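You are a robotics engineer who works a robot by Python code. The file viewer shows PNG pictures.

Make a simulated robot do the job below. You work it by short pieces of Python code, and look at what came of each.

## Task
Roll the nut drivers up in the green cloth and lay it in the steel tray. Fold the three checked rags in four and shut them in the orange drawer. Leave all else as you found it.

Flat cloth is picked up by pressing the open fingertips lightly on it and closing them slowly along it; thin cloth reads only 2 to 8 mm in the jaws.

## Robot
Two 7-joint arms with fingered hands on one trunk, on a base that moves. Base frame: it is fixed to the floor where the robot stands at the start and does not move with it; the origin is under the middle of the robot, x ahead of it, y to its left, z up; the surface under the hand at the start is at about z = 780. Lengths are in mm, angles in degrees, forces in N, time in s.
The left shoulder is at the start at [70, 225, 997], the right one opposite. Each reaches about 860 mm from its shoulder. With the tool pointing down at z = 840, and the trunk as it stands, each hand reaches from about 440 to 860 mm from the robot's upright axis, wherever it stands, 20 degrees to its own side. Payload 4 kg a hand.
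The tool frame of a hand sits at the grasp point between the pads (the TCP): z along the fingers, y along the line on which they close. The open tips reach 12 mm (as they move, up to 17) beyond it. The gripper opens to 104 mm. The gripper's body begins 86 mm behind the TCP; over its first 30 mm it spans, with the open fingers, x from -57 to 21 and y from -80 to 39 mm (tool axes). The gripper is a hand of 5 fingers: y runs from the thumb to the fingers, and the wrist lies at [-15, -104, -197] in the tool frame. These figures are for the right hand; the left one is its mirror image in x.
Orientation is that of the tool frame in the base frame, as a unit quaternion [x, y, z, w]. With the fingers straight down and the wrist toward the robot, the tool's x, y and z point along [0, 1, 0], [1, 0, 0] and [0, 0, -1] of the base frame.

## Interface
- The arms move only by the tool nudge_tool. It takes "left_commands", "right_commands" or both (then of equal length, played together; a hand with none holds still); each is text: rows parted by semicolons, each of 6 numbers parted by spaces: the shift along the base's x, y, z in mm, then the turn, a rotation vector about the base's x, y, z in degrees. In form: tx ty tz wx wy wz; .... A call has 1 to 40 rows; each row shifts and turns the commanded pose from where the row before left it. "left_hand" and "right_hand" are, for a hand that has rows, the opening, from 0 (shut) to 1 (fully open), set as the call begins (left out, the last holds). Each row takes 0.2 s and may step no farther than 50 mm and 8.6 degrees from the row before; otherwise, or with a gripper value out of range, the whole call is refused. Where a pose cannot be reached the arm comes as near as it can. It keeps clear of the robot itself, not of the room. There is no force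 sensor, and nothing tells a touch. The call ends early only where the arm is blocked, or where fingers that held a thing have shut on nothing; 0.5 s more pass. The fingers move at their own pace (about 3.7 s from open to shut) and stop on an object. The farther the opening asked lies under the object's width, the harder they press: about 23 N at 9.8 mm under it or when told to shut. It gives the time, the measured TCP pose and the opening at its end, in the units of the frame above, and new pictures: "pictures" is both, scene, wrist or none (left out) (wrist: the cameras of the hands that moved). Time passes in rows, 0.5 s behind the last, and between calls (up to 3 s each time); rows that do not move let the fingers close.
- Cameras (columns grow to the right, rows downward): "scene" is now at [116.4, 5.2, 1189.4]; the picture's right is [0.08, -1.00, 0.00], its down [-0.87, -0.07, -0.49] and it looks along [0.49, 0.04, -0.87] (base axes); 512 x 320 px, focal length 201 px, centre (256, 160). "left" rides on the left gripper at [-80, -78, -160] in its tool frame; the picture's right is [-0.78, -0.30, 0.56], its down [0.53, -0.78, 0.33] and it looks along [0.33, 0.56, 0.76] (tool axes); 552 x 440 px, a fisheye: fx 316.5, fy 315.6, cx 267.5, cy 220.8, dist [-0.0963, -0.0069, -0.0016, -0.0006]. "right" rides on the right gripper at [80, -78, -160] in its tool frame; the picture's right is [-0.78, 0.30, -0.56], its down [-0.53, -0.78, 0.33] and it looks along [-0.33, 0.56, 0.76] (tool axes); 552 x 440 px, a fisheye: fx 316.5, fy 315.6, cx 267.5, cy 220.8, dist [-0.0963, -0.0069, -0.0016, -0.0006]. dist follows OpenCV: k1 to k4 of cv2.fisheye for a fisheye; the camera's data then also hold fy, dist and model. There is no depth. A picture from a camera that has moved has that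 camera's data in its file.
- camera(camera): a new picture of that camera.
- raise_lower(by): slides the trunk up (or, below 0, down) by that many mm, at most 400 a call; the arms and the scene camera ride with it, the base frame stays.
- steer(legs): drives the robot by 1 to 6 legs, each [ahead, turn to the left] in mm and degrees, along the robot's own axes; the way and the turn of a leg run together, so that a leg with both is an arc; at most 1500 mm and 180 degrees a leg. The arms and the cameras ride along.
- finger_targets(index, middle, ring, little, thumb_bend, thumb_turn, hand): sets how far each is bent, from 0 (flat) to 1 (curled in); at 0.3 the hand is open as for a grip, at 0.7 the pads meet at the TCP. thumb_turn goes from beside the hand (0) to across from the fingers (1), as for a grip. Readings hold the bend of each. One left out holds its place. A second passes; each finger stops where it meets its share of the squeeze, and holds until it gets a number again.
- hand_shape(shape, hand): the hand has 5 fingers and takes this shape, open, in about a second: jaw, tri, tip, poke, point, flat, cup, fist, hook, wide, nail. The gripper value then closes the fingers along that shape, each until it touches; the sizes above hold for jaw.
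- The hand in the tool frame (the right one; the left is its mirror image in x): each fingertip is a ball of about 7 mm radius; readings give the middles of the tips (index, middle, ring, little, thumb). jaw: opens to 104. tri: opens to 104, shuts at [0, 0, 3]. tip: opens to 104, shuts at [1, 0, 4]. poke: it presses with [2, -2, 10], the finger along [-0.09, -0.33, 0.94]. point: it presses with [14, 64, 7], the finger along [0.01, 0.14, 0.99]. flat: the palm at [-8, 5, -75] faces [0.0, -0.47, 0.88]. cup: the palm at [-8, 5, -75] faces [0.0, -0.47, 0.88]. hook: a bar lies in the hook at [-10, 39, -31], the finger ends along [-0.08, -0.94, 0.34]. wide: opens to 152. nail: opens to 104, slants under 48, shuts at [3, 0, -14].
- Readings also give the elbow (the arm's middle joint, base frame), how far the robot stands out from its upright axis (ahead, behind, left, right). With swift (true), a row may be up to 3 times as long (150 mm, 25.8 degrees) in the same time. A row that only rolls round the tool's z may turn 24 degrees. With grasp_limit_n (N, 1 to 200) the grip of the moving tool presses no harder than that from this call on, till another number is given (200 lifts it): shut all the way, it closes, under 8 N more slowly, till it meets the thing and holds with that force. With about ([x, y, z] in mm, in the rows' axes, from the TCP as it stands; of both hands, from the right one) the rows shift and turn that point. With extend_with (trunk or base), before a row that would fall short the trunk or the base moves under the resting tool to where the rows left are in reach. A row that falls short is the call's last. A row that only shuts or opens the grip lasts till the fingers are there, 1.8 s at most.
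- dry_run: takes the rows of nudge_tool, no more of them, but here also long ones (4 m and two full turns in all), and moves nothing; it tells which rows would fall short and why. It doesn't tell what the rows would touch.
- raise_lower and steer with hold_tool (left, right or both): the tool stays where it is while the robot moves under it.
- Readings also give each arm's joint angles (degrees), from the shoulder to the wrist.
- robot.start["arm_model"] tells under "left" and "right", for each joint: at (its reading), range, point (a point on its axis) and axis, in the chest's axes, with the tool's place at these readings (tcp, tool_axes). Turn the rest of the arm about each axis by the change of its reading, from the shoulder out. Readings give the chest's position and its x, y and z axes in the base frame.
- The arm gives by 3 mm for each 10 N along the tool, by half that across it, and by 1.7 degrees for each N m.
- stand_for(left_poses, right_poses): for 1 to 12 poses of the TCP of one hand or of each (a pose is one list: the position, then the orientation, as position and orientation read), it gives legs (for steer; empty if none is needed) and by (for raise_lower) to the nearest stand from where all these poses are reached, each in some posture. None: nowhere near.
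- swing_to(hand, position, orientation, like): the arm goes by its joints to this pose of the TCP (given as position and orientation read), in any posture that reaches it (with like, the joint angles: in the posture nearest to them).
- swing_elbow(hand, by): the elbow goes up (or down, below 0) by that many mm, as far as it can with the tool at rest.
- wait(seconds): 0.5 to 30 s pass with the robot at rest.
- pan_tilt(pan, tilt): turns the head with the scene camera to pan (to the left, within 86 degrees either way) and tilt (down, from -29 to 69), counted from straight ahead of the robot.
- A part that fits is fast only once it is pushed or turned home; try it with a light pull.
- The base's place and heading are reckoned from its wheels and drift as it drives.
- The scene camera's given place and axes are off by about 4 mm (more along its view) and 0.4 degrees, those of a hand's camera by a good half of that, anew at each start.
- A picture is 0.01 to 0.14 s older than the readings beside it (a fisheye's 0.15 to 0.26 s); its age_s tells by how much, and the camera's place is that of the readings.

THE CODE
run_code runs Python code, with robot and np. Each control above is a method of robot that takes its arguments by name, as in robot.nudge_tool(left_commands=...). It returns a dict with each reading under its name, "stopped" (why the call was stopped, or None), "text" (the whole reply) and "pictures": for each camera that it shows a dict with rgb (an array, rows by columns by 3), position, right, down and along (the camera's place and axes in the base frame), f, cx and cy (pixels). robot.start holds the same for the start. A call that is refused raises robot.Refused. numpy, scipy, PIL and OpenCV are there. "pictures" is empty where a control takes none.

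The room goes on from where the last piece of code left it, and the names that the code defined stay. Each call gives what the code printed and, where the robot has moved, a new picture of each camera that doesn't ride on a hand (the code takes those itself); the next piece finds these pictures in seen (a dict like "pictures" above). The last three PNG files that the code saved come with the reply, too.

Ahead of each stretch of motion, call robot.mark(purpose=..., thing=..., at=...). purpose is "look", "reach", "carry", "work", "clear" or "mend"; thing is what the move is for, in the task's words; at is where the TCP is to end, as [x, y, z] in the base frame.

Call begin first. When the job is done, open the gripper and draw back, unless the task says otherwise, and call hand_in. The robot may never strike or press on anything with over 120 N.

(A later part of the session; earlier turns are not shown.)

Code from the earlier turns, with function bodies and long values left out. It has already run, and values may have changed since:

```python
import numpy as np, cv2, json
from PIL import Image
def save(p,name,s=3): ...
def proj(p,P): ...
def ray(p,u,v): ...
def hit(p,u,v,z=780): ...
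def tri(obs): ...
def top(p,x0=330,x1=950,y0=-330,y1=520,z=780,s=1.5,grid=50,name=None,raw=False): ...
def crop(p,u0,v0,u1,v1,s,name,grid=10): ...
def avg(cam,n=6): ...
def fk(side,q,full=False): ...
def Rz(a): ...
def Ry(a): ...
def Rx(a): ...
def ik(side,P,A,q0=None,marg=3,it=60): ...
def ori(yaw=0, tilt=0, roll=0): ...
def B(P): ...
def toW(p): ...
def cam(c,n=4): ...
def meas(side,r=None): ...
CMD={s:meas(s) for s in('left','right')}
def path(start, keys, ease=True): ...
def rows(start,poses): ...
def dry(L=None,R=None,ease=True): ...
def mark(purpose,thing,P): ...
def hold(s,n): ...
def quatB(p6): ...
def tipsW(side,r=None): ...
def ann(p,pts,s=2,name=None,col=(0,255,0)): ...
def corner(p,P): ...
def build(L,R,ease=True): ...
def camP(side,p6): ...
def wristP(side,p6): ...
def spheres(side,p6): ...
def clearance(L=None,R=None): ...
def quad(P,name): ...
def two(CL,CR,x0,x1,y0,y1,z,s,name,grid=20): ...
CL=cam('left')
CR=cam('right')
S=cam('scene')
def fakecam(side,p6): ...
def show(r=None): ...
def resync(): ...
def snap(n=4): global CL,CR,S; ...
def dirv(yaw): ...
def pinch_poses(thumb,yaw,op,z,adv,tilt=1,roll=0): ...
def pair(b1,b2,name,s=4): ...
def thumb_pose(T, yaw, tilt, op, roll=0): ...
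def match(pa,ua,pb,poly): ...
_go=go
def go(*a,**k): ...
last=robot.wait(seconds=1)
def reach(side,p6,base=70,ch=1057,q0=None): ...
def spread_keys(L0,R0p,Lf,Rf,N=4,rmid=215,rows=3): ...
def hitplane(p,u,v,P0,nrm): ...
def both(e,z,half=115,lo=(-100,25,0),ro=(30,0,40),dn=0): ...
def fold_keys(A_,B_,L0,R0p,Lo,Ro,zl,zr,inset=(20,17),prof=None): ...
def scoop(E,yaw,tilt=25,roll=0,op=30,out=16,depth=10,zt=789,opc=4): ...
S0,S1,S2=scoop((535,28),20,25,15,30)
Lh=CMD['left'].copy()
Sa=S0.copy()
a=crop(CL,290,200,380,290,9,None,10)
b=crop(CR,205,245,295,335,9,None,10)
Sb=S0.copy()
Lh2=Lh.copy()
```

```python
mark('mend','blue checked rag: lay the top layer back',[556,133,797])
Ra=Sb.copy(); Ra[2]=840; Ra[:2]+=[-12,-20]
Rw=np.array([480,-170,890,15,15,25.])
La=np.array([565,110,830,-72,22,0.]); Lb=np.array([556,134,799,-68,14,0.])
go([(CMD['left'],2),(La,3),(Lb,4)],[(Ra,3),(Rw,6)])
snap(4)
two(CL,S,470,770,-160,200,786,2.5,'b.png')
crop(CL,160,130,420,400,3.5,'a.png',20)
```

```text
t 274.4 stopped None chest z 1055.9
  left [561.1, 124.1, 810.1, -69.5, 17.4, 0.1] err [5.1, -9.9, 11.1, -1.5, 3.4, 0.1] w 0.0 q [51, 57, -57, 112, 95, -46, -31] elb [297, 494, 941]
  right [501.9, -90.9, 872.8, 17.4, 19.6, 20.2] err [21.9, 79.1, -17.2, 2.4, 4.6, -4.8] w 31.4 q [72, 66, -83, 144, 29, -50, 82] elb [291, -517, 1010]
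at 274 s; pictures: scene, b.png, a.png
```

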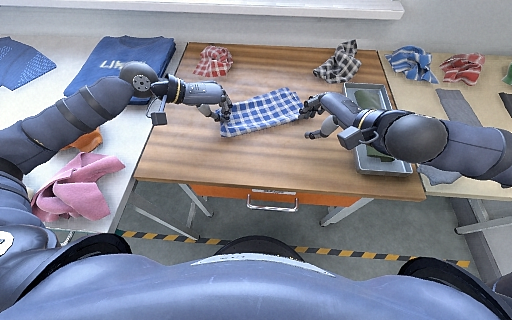

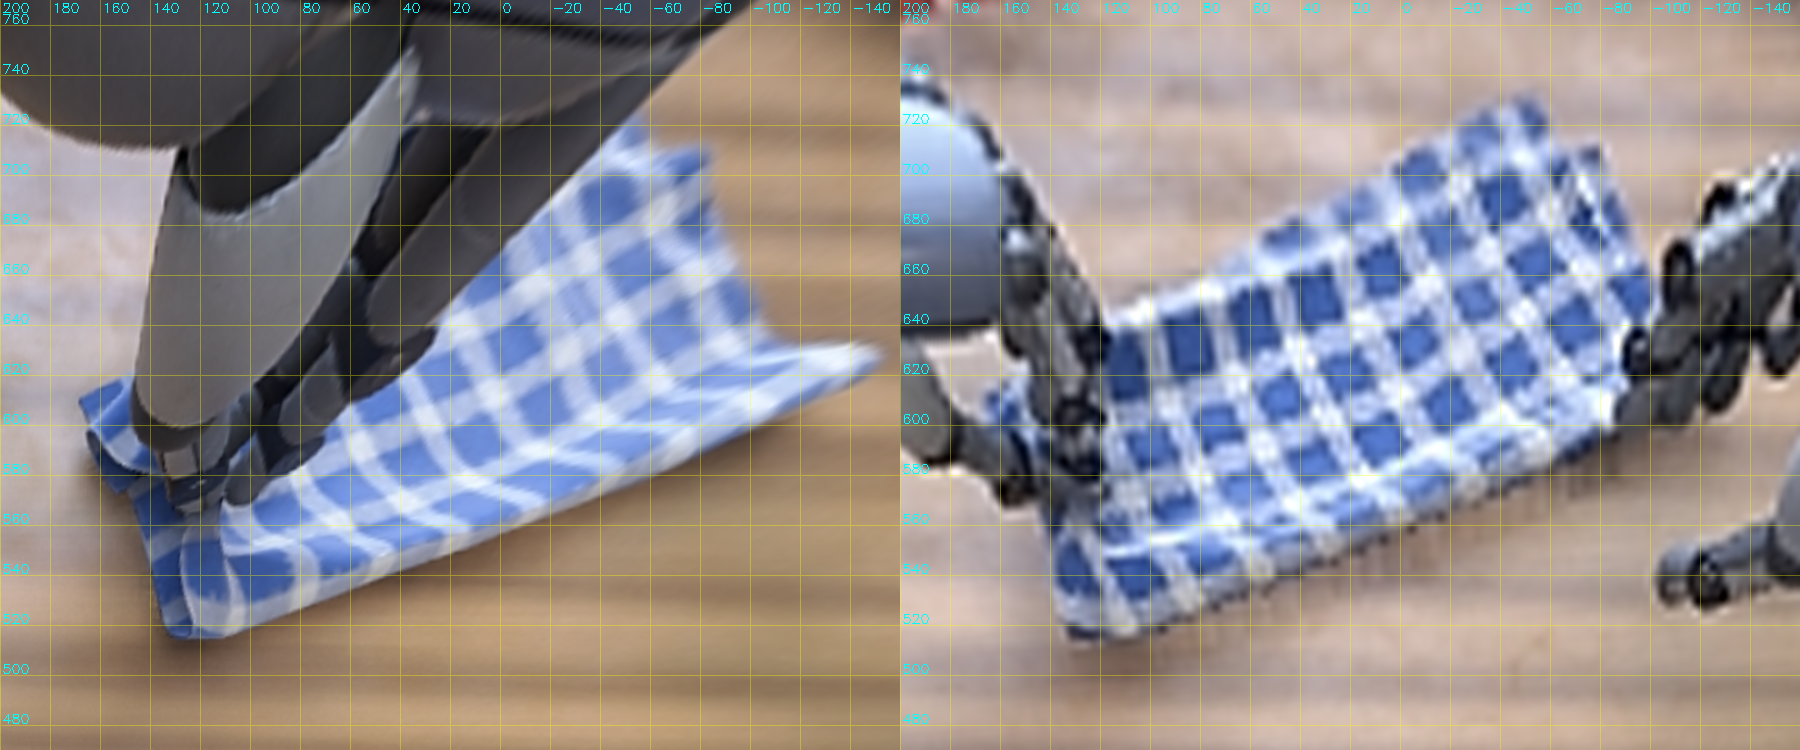

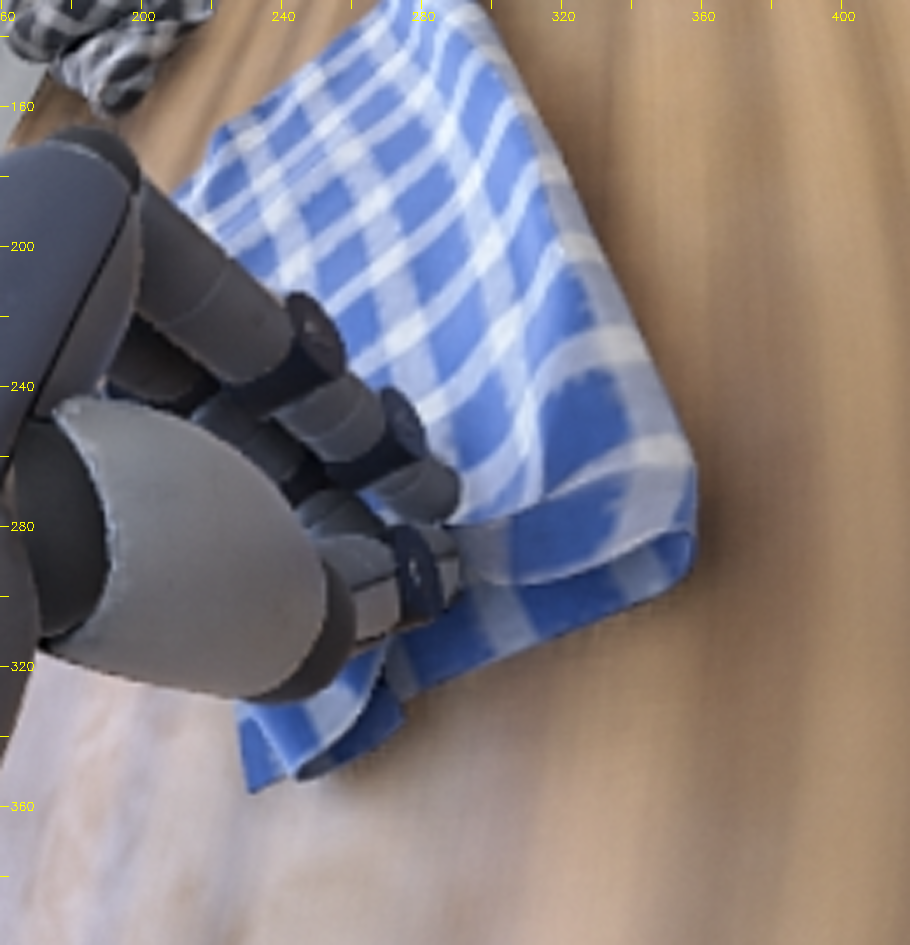

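```python
def go(*a,**k):
    try: r=_go(*a,**k)
    except RuntimeError: return last
    if 'out of reach' in r['text'] or any(np.linalg.norm(meas(s)[:3]-CMD[s][:3])>8 for s in CMD):
        print('!! short:',[l for l in r['text'].split('\n') if 'reach' in l or 'row' in l]); resync()
    return r
resync()
nose=np.array([523.,97]); yaw=19
P1,P2=pinch_poses(nose-17*dirv(yaw),yaw,32,793.5,13,tilt=4,roll=2)
Pa=P1.copy(); Pa[2]=835; Pa[:2]+=[0,-25]
Lb=np.array([556,134,800,-68,16,0.]); Lc=np.array([551,147,802,-68,18,0.]); Ld=np.array([548,200,835,-68,22,0.])
print(P1.round(1),reach('right',P1),reach('right',Pa),reach('left',Ld))
print(clearance([(Ld,8),(Ld,3)],[(Pa,8),(P1,3)])); dry([(Ld,8),(Ld,3)],[(Pa,8),(P1,3)])
```

```text
[529.1  99.1 793.5  19.    4.    2. ] (np.float64(0.2), [75.0, 11.0, -90.0, 111.0, 35.0, -84.0, 82.0], [457.0, -269.0, 973.0]) (np.float64(0.0), [80.0, 15.0, -87.0, 116.0, 41.0, -86.0, 81.0], [459.0, -293.0, 1003.0]) (np.float64(0.0), [43.0, 70.0, -49.0, 112.0, 116.0, -45.0, -49.0], [236.0, 530.0, 975.0])
[167, 155, 140, 124, 107, 91, 77, 65, 55, 48, 43]
{'left': array([14. ,  0.8]), 'right': array([26.2,  4.1])}
every row is in reach
left fingertips at the last pose, as now bent (base frame): [[481.0, 320.0, 832.0], [492.0, 331.0, 831.0], [505.0, 343.0, 834.0], [516.0, 353.0, 847.0], [478.0, 333.0, 829.0]]
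right fingertips at the last pose, as now bent (base frame): [[505.0, 242.0, 791.0], [514.0, 228.0, 790.0], [524.0, 214.0, 794.0], [534.0, 201.0, 805.0], [469.0, 211.0, 789.0]]
at 274 s; pictures: scene
```

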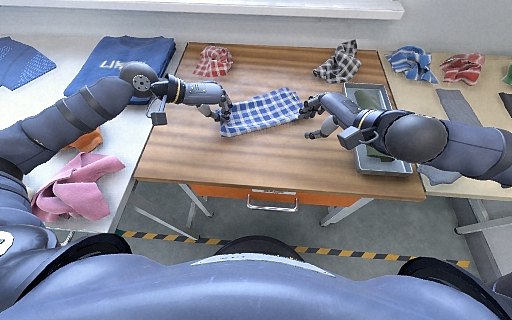

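```python
go([(Lb,3)],quiet=True)
mark('reach','blue checked rag, fold',P1[:3])
Rm=np.array([520,-10,860,18,10,10.])
go([(Lc,4),(Ld,4),(Ld,3)],[(Rm,6),(Pa,5)],lh=30,rh=32)
snap(4)
two(CL,CR,470,700,-40,200,786,3,'b.png')
pair((160,100,420,360),(130,170,390,430),'a.png',s=3.3)
```

```text
t 278.2 stopped None chest z 1056.1
  left [547.1, 199.4, 835.4, -68.1, 21.7, -0.0] err [-0.9, -0.6, 0.4, -0.1, -0.3, -0.0] w 29.6 q [45, 70, -50, 112, 115, -44, -48] elb [237, 532, 976]
  right [528.2, 74.1, 834.3, 18.9, 4.1, 2.2] err [-0.9, -0.0, -0.7, -0.1, 0.1, 0.2] w 31.4 q [82, 16, -89, 117, 42, -85, 83] elb [463, -294, 1011]
at 278 s; pictures: scene, b.png, a.png
```

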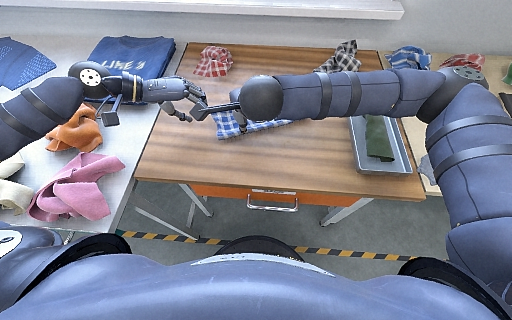

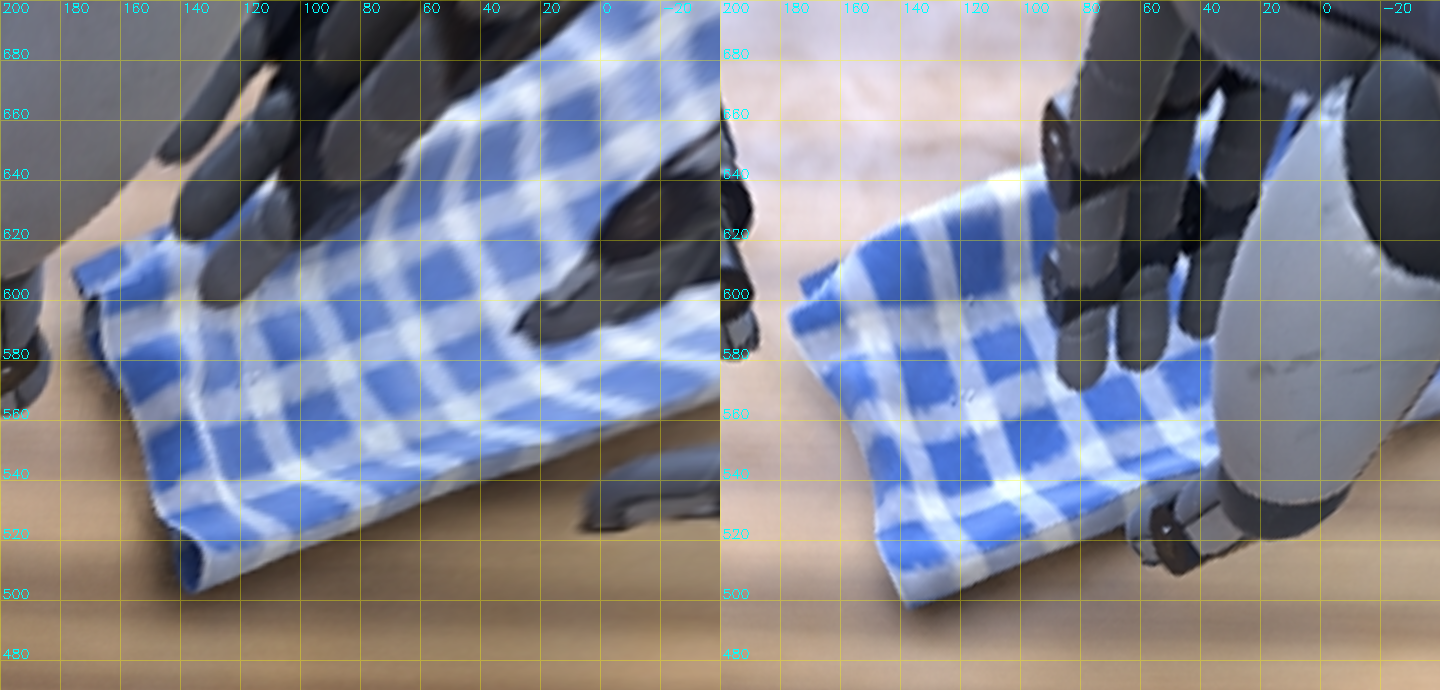

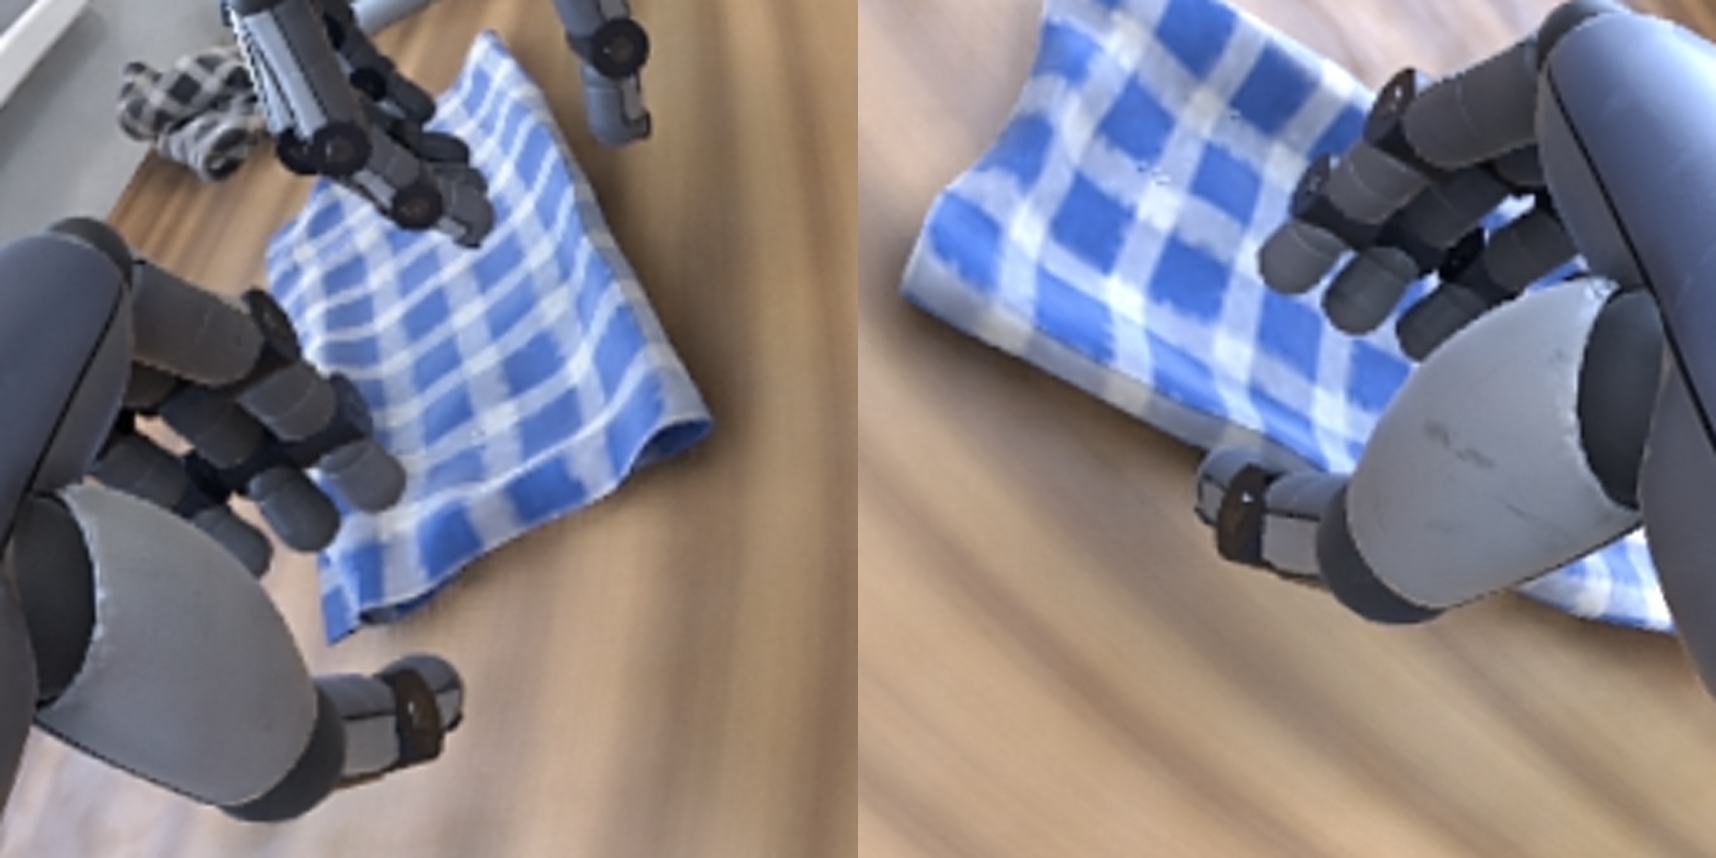

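```python
nose=np.array([514.,102]); yaw=19
P1,P2=pinch_poses(nose-15*dirv(yaw),yaw,32,793.2,12,tilt=4,roll=2)
Pb=P1.copy(); Pb[2]=815
print(clearance(R=[(Pb,3),(P1,3)]))
go(R=[(Pb,3),(P1,3)],quiet=True)
P2[2]=793
go(R=[(P2,5),(P2,1)],rh=0,ease=False,grasp_limit_n=12)
snap(4); print(tipsW('right').round(1))
pair((160,100,420,360),(130,170,390,430),'a.png',s=3.3)
```

```text
[55, 43, 38, 39, 39, 40]
t 281.4 stopped None chest z 1056.3
  left [546.9, 199.6, 835.4, -68.1, 21.7, -0.0] err [-1.1, -0.4, 0.4, -0.1, -0.3, -0.0] w 29.6 q [45, 70, -50, 112, 116, -44, -48] elb [237, 532, 976]
  right [532.3, 108.4, 794.6, 18.9, 4.2, 2.4] err [-1.0, -0.2, 1.6, -0.1, 0.2, 0.4] w 0.0 q [78, 10, -92, 110, 37, -82, 85] elb [464, -261, 989]
[[535.5 115.7 789.8]
 [539.5  98.6 788.7]
 [542.9  83.5 793.3]
 [549.   68.3 803.8]
 [523.5 105.8 789.2]]
at 282 s; pictures: scene, a.png
```

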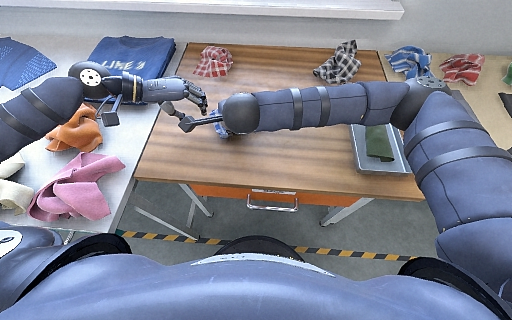

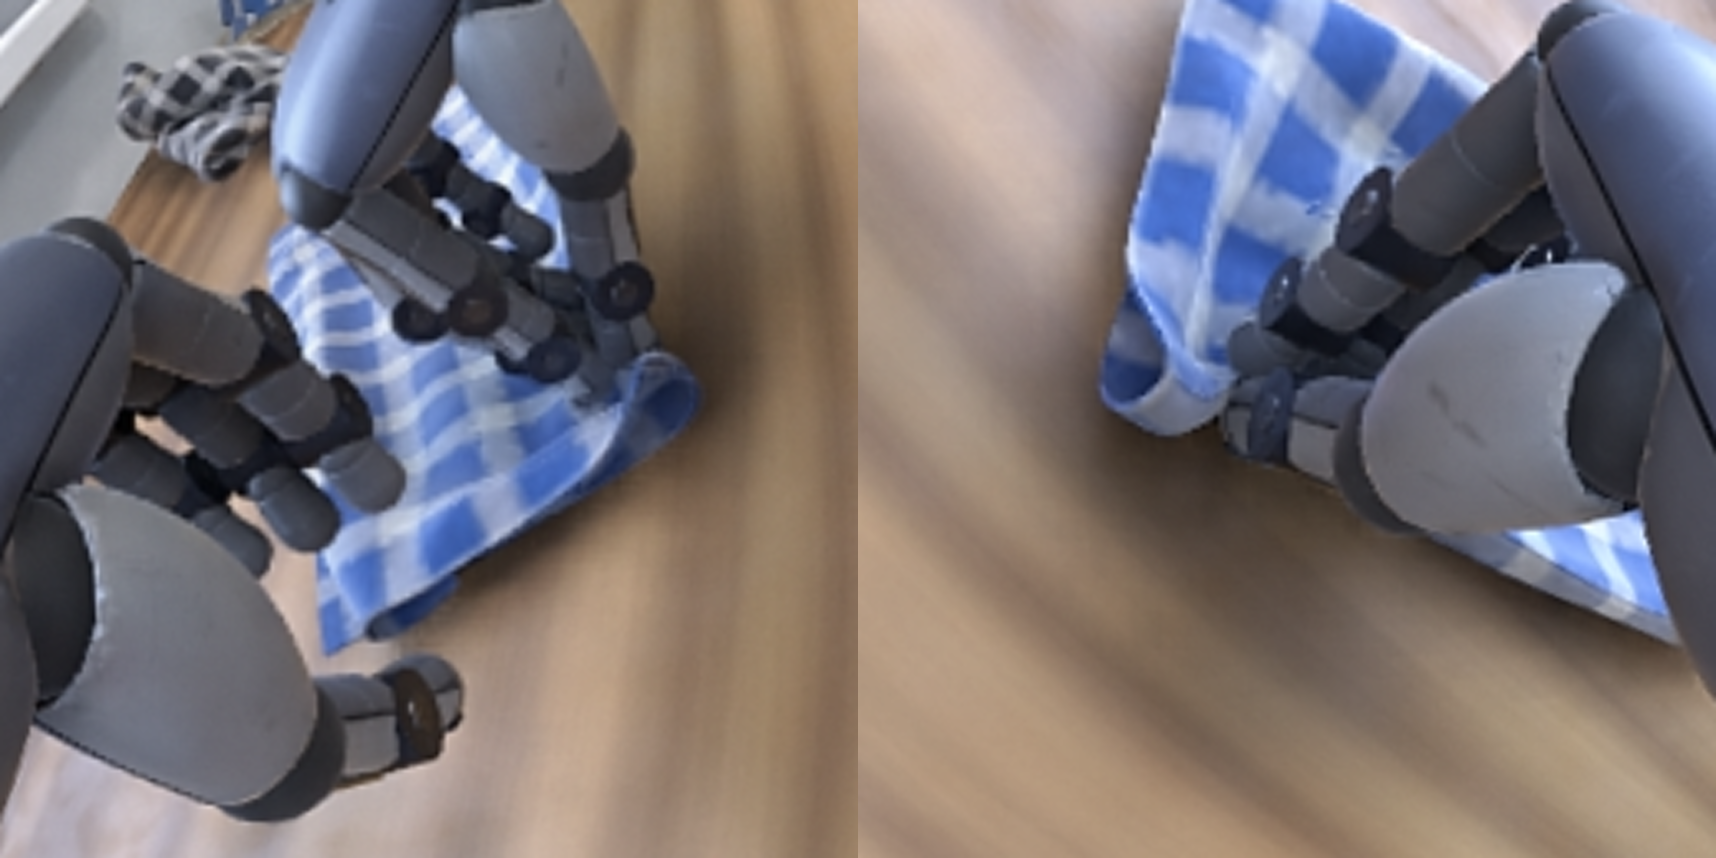

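```python
print(last['right_fingertips'])
Ru=P2.copy(); Ru[2]=828; Ru[:2]+=4*dirv(19); Ru[4]=8; Ru[5]=8
go(R=[(Ru,4)])
snap(4); print(last['right_fingertips'])
pair((160,100,420,360),(130,170,390,430),'a.png',s=3.3)
```

```text
[[5.6, 5.0, 5.4], [-11.9, 3.1, 5.6], [-27.0, 1.8, 0.3], [-42.9, 3.4, -10.8], [0.2, -9.6, 4.7]]
t 283.1 stopped None chest z 1056.2
  left [547.2, 199.5, 835.3, -68.1, 21.7, -0.0] err [-0.8, -0.5, 0.3, -0.1, -0.3, -0.0] w 29.6 q [45, 70, -50, 112, 116, -44, -48] elb [237, 532, 976]
  right [536.2, 110.1, 827.4, 19.1, 7.9, 8.1] err [-1.0, 0.1, -0.6, 0.1, -0.1, 0.1] w 0.0 q [78, 14, -89, 114, 36, -79, 86] elb [462, -281, 992]
[[6.6, 3.5, 3.8], [-11.9, 1.9, 3.4], [-26.8, 0.4, 0.7], [-42.8, 2.4, -11.5], [0.4, -8.5, 3.6]]
at 283 s; pictures: scene, a.png
```

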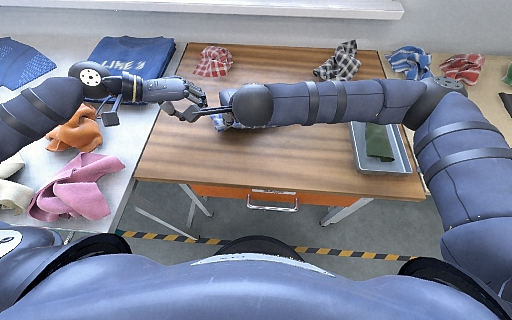

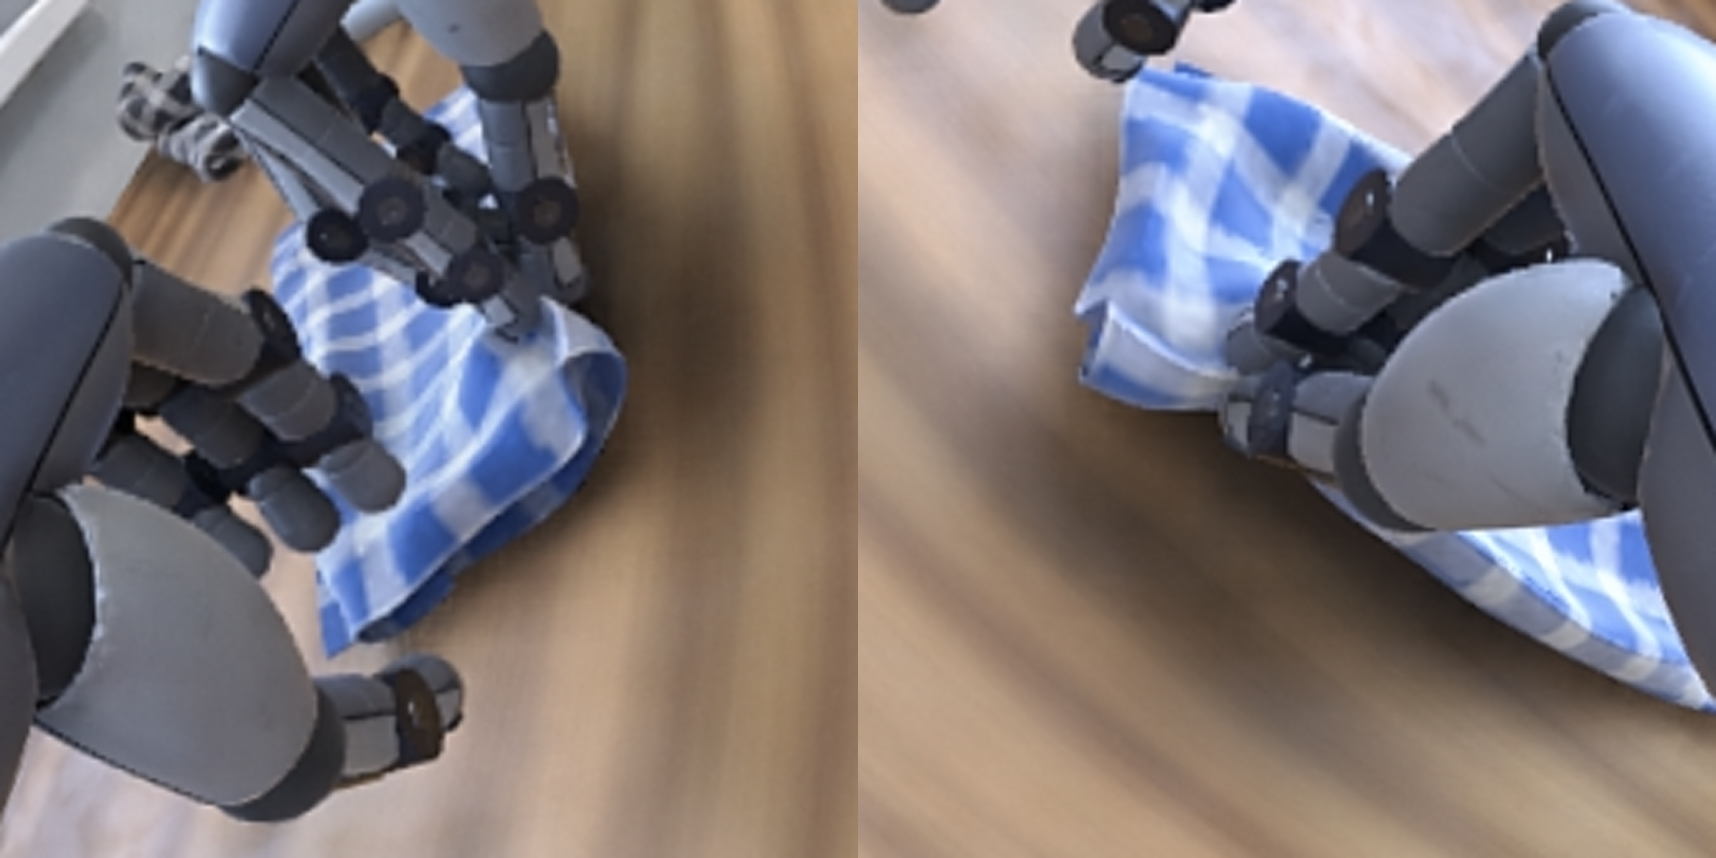

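```python
Ru2=np.array([553,100,880,19,10,20.])
Le=np.array([555,210,835,-68,30,0.])
print(reach('right',Ru2),reach('left',Le),clearance([(Le,5)],[(Ru2,5)]))
go([(Le,5)],[(Ru2,5)])
snap(4)
pair((160,80,420,340),(100,170,360,430),'a.png',s=3.3)
crop(S,190,70,330,160,7,'b.png',10)
```

```text
(np.float64(0.1), [78.0, 22.0, -81.0, 116.0, 40.0, -69.0, 84.0], [448.0, -329.0, 997.0]) (np.float64(0.2), [37.0, 71.0, -46.0, 108.0, 131.0, -42.0, -65.0], [222.0, 533.0, 970.0]) [37, 45, 54, 63, 68]
t 284.5 stopped None chest z 1057.0
  left [554.3, 209.8, 835.2, -68.0, 29.8, -0.2] err [-0.7, -0.2, 0.2, -0.0, -0.2, -0.2] w 29.6 q [36, 71, -45, 109, 130, -42, -64] elb [223, 533, 969]
  right [552.1, 100.2, 879.6, 19.2, 9.9, 20.2] err [-0.9, 0.2, -0.4, 0.2, -0.1, 0.2] w 0.0 q [79, 22, -82, 116, 40, -68, 85] elb [451, -330, 998]
at 285 s; pictures: scene, a.png, b.png
```

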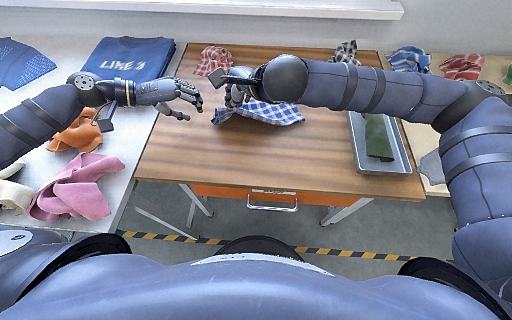

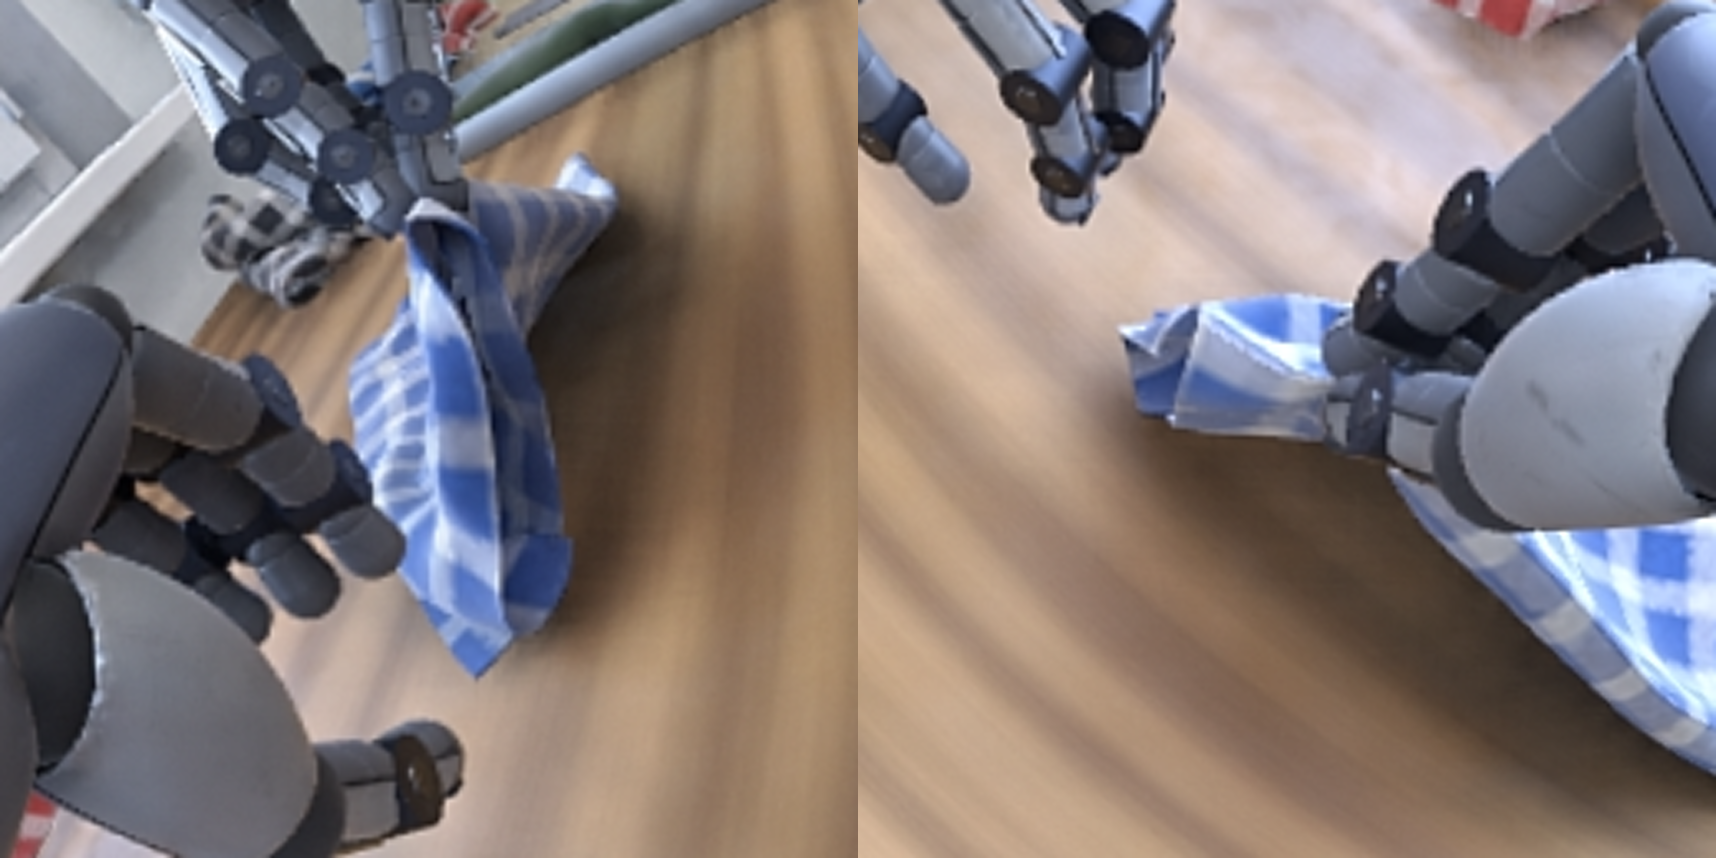

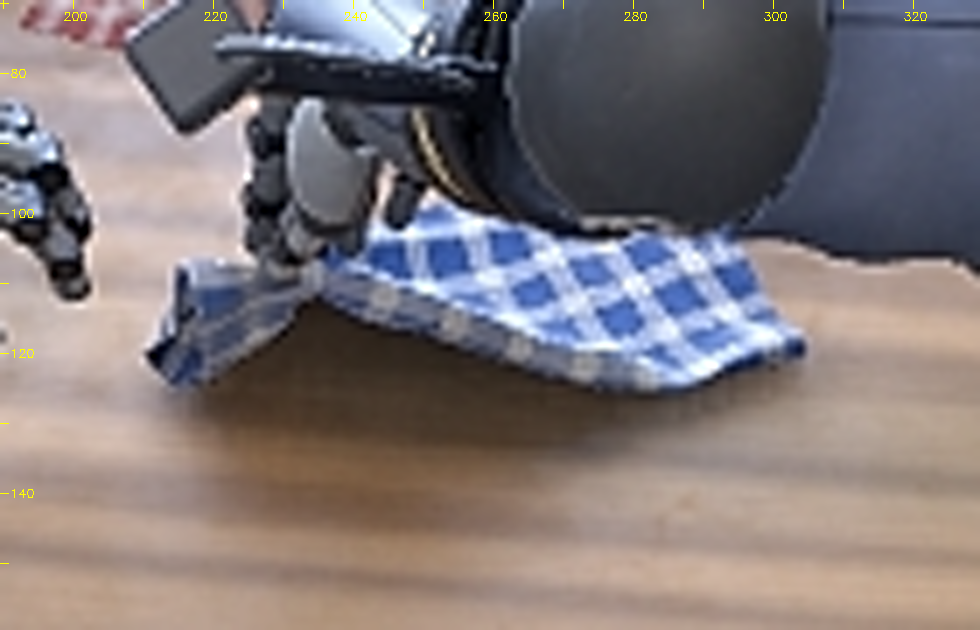

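```python
Ru3=np.array([553,100,918,19,10,20.])
Lf=np.array([548,215,845,-5,8,-50.])
print(reach('right',Ru3),reach('left',Lf),clearance([(Lf,8)],[(Ru3,4),(Ru3,4)])); dry([(Lf,8)],[(Ru3,4),(Ru3,4)])
```

```text
(np.float64(0.0), [83.0, 21.0, -79.0, 116.0, 46.0, -71.0, 83.0], [453.0, -326.0, 1021.0]) (np.float64(0.1), [46.0, 82.0, -65.0, 119.0, 115.0, -16.0, 14.0], [190.0, 550.0, 1020.0]) [71, 75, 82, 89, 95, 100, 105, 110, 115, 118, 120]
{'left': array([1.6, 8.3]), 'right': array([10.3,  0. ])}
every row is in reach
left fingertips at the last pose, as now bent (base frame): [[501.0, 337.0, 850.0], [501.0, 348.0, 837.0], [501.0, 360.0, 827.0], [501.0, 381.0, 823.0], [457.0, 335.0, 840.0]]
right fingertips at the last pose, as now bent (base frame): [[511.0, 238.0, 916.0], [520.0, 225.0, 911.0], [527.0, 210.0, 908.0], [538.0, 195.0, 914.0], [505.0, 228.0, 913.0]]
at 285 s; pictures: scene
```

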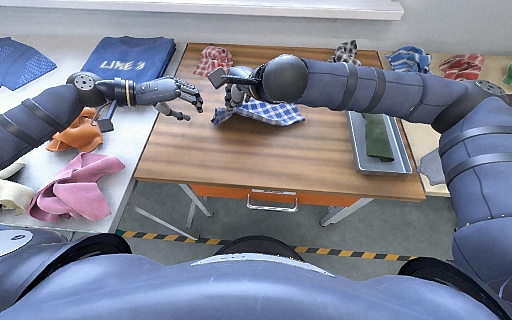

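```python
Lf=np.array([548,205,850,0,5,-60.])
print(reach('left',Lf))
mark('reach','blue checked rag, both free corners',[550,135,840])
CL0=CL;CR0=CR
go([(Lf,11)],[(Ru3,4),(Ru3,7)],lh=40)
snap(4)
pair((160,100,440,380),(100,170,380,450),'a.png',s=3.1) if False else None
Image.fromarray(np.hstack([crop(CL,180,100,460,400,3,None,20),crop(CR,90,140,370,440,3,None,20)])).save('a.png')
crop(S,190,70,330,160,7,'b.png',10)
```

```text
(np.float64(0.1), [41.0, 82.0, -62.0, 119.0, 136.0, -11.0, 2.0], [189.0, 549.0, 1014.0])
t 287.7 stopped None chest z 1057.0
  left [546.9, 204.9, 849.6, -0.1, 5.0, -60.2] err [-1.1, -0.1, -0.4, -0.1, 0.0, -0.2] w 38.5 q [33, 81, -55, 119, 132, -11, 5] elb [186, 549, 1008]
  right [552.2, 100.3, 917.3, 19.2, 10.0, 20.2] err [-0.8, 0.3, -0.7, 0.2, 0.0, 0.2] w 0.0 q [83, 22, -79, 116, 46, -71, 84] elb [454, -327, 1021]
at 288 s; pictures: scene, a.png, b.png
```

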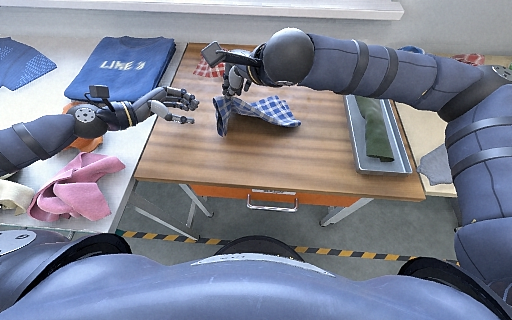

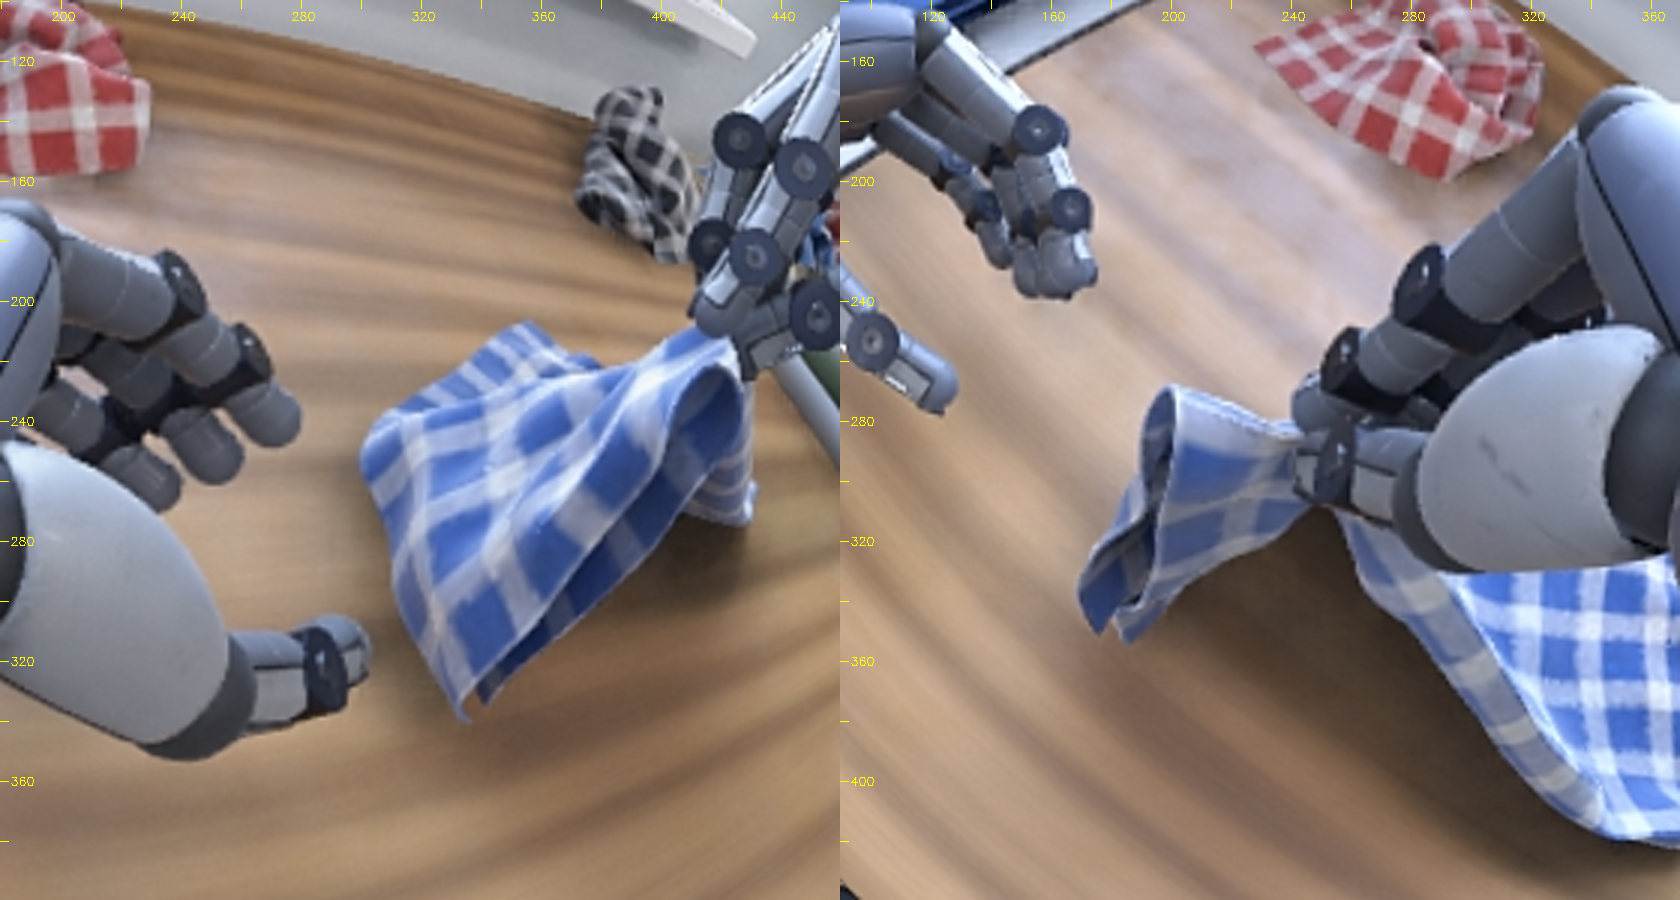

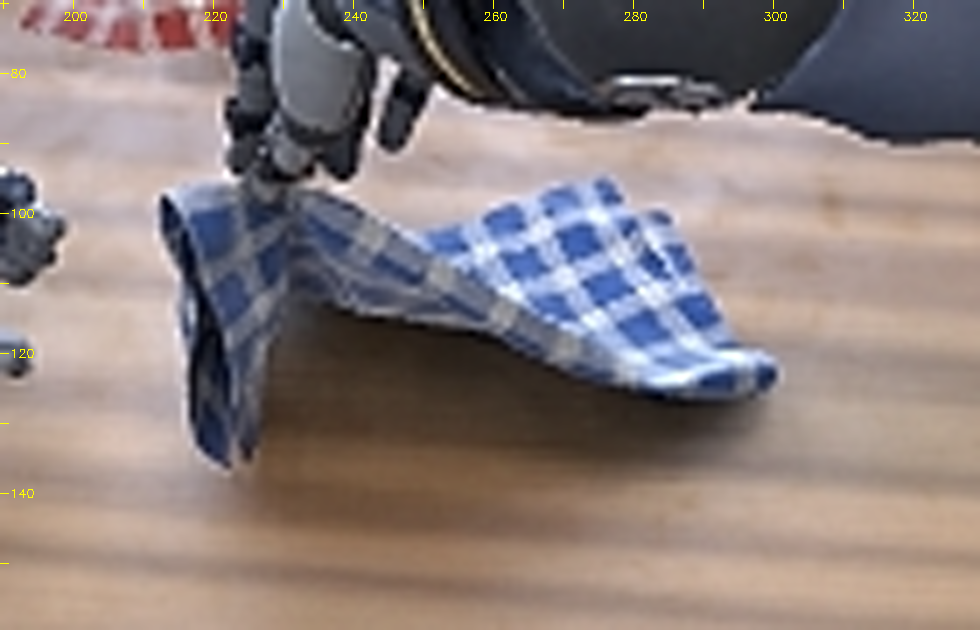

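```python
print('top c',tri([(CL,335,340),(CR,176,350),(S,222,136)]))
print('bot c',tri([(CL,341,333),(CR,186,353),(S,225,135)]))
print('loop',tri([(CL,417,220),(CR,199,269),(S,213,98)]))
topedgeR=[(176,350),(168,335),(171,322),(182,312),(189,300),(190,285),(197,269)]
for uv in [(337,325),(350,312),(365,297),(380,279),(396,257)]:
    print(uv,match(CL,uv,CR,topedgeR)[:2], match(CL,uv,S,[(222,136),(217,130),(216,118),(215,108),(213,98)])[:2])
botedgeR=[(186,353),(181,341),(190,335),(196,315),(201,290),(199,269)]
for uv in [(350,324),(362,312),(378,297),(395,281)]:
    print('b',uv,match(CL,uv,CR,botedgeR)[:2])
Image.fromarray(np.hstack([crop(CL,290,210,440,350,6,None,10),crop(CR,150,240,290,380,6,None,10)])).save('a.png')
```

```text
top c (array([512.8, 128.3, 789.5]), array([2. , 2.9, 1.1]))
bot c (array([517. , 119.8, 790.4]), array([2.5, 2.8, 0.4]))
loop (array([531.7, 133.8, 915. ]), array([3.4, 2.2, 1.5]))
(337, 325) (array([518.8, 143.6, 816.6]), np.float64(0.0)) (array([520.5, 139.6, 812.4]), np.float64(0.2))
(350, 312) (array([520.7, 140.9, 832.7]), np.float64(0.0)) (array([522. , 137.9, 830. ]), np.float64(0.2))
(365, 297) (array([522.7, 137. , 849.3]), np.float64(0.1)) (array([523.3, 136. , 848.6]), np.float64(0.1))
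(380, 279) (array([525.4, 134.8, 867.5]), np.float64(0.0)) (array([525.4, 134.4, 867. ]), np.float64(0.2))
(396, 257) (array([527.4, 136.4, 889.4]), np.float64(0.0)) (array([528.7, 133.3, 887.5]), np.float64(0.0))
b (350, 324) (array([518. , 126.6, 812.6]), np.float64(0.1))
b (362, 312) (array([520.2, 123.1, 827.2]), np.float64(0.1))
b (378, 297) (array([520.5, 123. , 848.7]), np.float64(0.1))
b (395, 281) (array([520.3, 122.8, 869.4]), np.float64(0.1))
at 288 s; pictures: a.png
```

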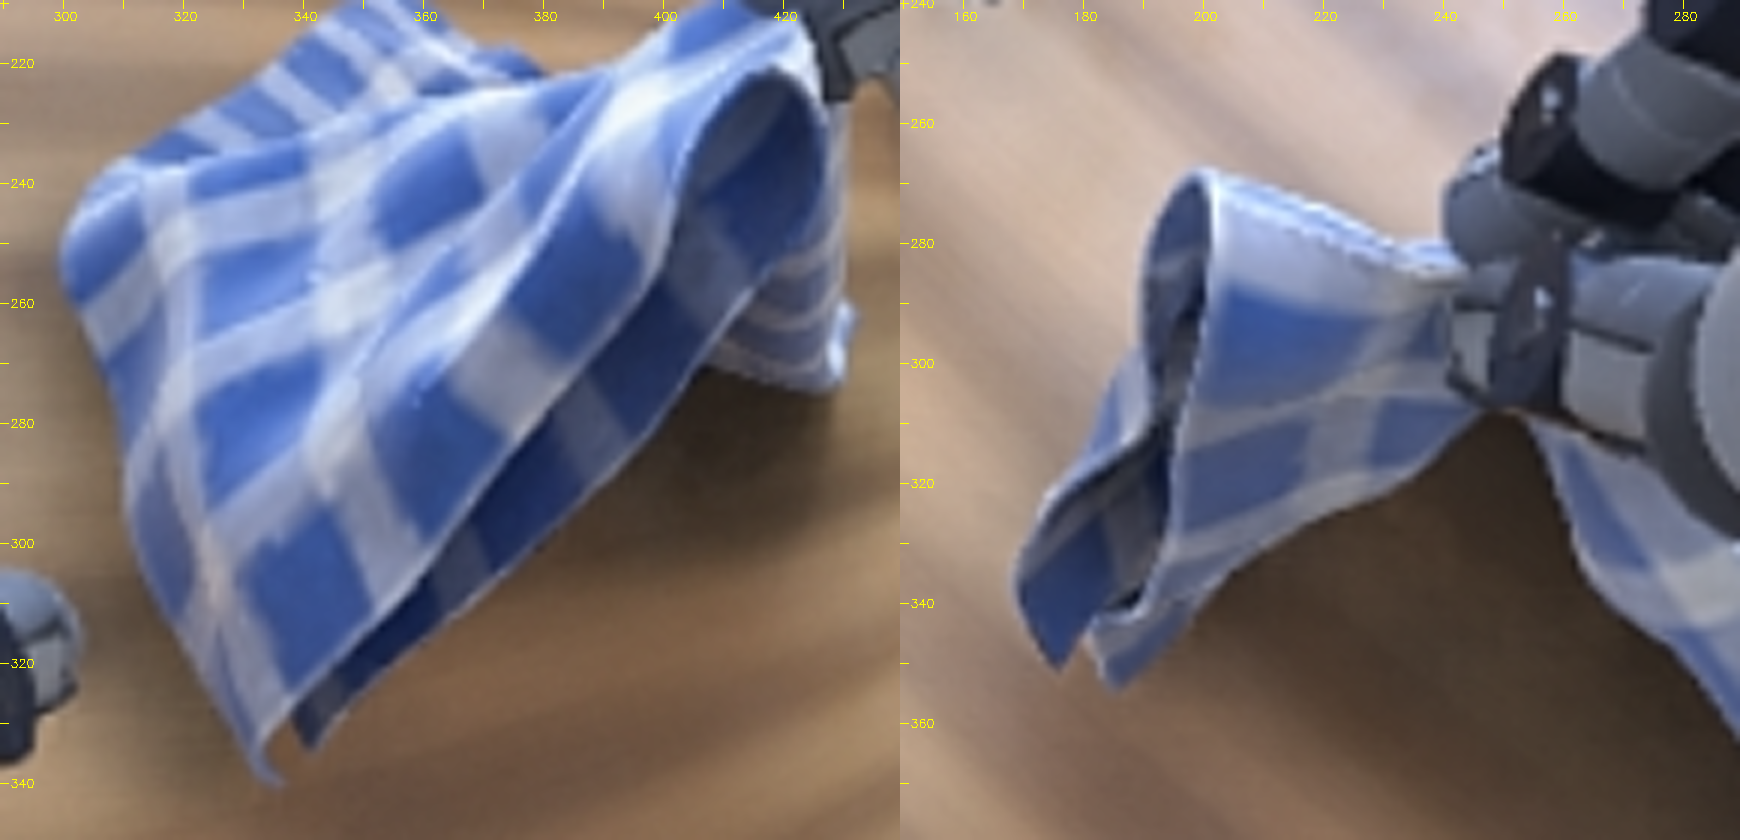

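```python
def atdist(p,uv,P0,D):
    d=ray(p,*uv); o=p['position']-P0; b=o@d; c=o@o-D*D; disc=b*b-c
    if disc<0: return 'min %.1f'%np.sqrt(o@o-b*b),(p['position']-b*d).round()
    return [(p['position']+(-b+s*np.sqrt(disc))*d).round() for s in(-1,1)]
for ed,st in [((356,306),(344,285)),((380,278),(364,263)),((334,330),(324,302))]:
    P0=match(CL,ed,S,[(222,136),(217,130),(216,118),(215,108),(213,98)])[0]; print(P0,atdist(CL,st,P0,26))
for yaw in (45,60,75):
    for roll in (-45,-60):
        p=np.array([538,130,832,yaw,0,roll]); a_,ra=spheres('left',p); b_,rb=spheres('right',CMD['right'])
        print(yaw,roll,reach('left',p),(np.linalg.norm(a_[:,None]-b_[None],axis=2)-ra[:,None]-rb[None]).min().round())
```

```text
[522.6 137.2 837.7] [array([533., 155., 853.]), array([546., 130., 830.])]
[526.  134.5 867.6] [array([532., 157., 879.]), array([548., 127., 856.])]
[519.2 138.4 805.1] [array([540., 146., 818.]), array([545., 138., 808.])]
45 -45 (np.float64(5.3), [-3.0, -20.0, -8.0, 141.0, 161.0, 82.0, -130.0], [143.0, 110.0, 747.0]) 23.0
45 -60 (np.float64(9.8), [11.0, 43.0, -45.0, 141.0, 161.0, 74.0, -49.0], [201.0, 441.0, 815.0]) 63.0
60 -45 (np.float64(0.0), [21.0, 24.0, -45.0, 139.0, 161.0, 110.0, -66.0], [262.0, 344.0, 774.0]) 16.0
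60 -60 (np.float64(0.0), [36.0, 42.0, -72.0, 140.0, 160.0, 103.0, -30.0], [298.0, 431.0, 853.0]) 51.0
75 -45 (np.float64(0.0), [10.0, 0.0, -37.0, 133.0, 132.0, 108.0, -80.0], [211.0, 214.0, 735.0]) -0.0
75 -60 (np.float64(0.1), [15.0, 19.0, -52.0, 134.0, 136.0, 107.0, -51.0], [232.0, 316.0, 753.0]) 42.0
at 288 s; pictures: none, as the robot has not moved
```

```python
def gap(L,R):
    a_,ra=spheres('left',np.array(L,float)); b_,rb=spheres('right',np.array(R,float)); return (np.linalg.norm(a_[:,None]-b_[None],axis=2)-ra[:,None]-rb[None]).min().round()
for yr in (-25,-35,-45):
    for rr in (35,50):
        R_=[680,20,1065,yr,0,rr]; L_=[655,65,975,yr+80,0,-60]
        print(yr,rr,reach('right',R_),reach('left',L_),gap(L_,R_))
```

```text
-25 35 (np.float64(0.0), [94.0, 20.0, -66.0, 96.0, 53.0, -89.0, 105.0], [455.0, -320.0, 1087.0]) (np.float64(110.1), [-63.0, 144.0, 35.0, 125.0, 161.0, 68.0, 33.0], [391.0, 410.0, 1167.0]) 51.0
-25 50 (np.float64(0.0), [86.0, 25.0, -62.0, 105.0, 45.0, -80.0, 114.0], [445.0, -351.0, 1043.0]) (np.float64(110.1), [-63.0, 144.0, 35.0, 125.0, 161.0, 68.0, 33.0], [391.0, 410.0, 1167.0]) 58.0
-35 35 (np.float64(0.0), [95.0, 16.0, -67.0, 95.0, 49.0, -98.0, 114.0], [460.0, -299.0, 1090.0]) (np.float64(85.6), [-52.0, 144.0, 28.0, 124.0, 161.0, 50.0, 39.0], [365.0, 411.0, 1212.0]) 50.0
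-35 50 (np.float64(0.0), [86.0, 21.0, -63.0, 105.0, 38.0, -90.0, 123.0], [454.0, -328.0, 1046.0]) (np.float64(85.6), [-52.0, 144.0, 28.0, 124.0, 161.0, 50.0, 39.0], [365.0, 411.0, 1212.0]) 56.0
-45 35 (np.float64(0.1), [95.0, 12.0, -67.0, 93.0, 45.0, -106.0, 122.0], [465.0, -275.0, 1093.0]) (np.float64(65.2), [123.0, 40.0, -144.0, 121.0, 161.0, 44.0, 31.0], [368.0, 426.0, 1188.0]) 49.0
-45 50 (np.float64(0.1), [87.0, 16.0, -65.0, 104.0, 33.0, -100.0, 131.0], [462.0, -300.0, 1050.0]) (np.float64(65.2), [123.0, 40.0, -144.0, 121.0, 161.0, 44.0, 31.0], [368.0, 426.0, 1188.0]) 53.0
at 288 s; pictures: none, as the robot has not moved
```

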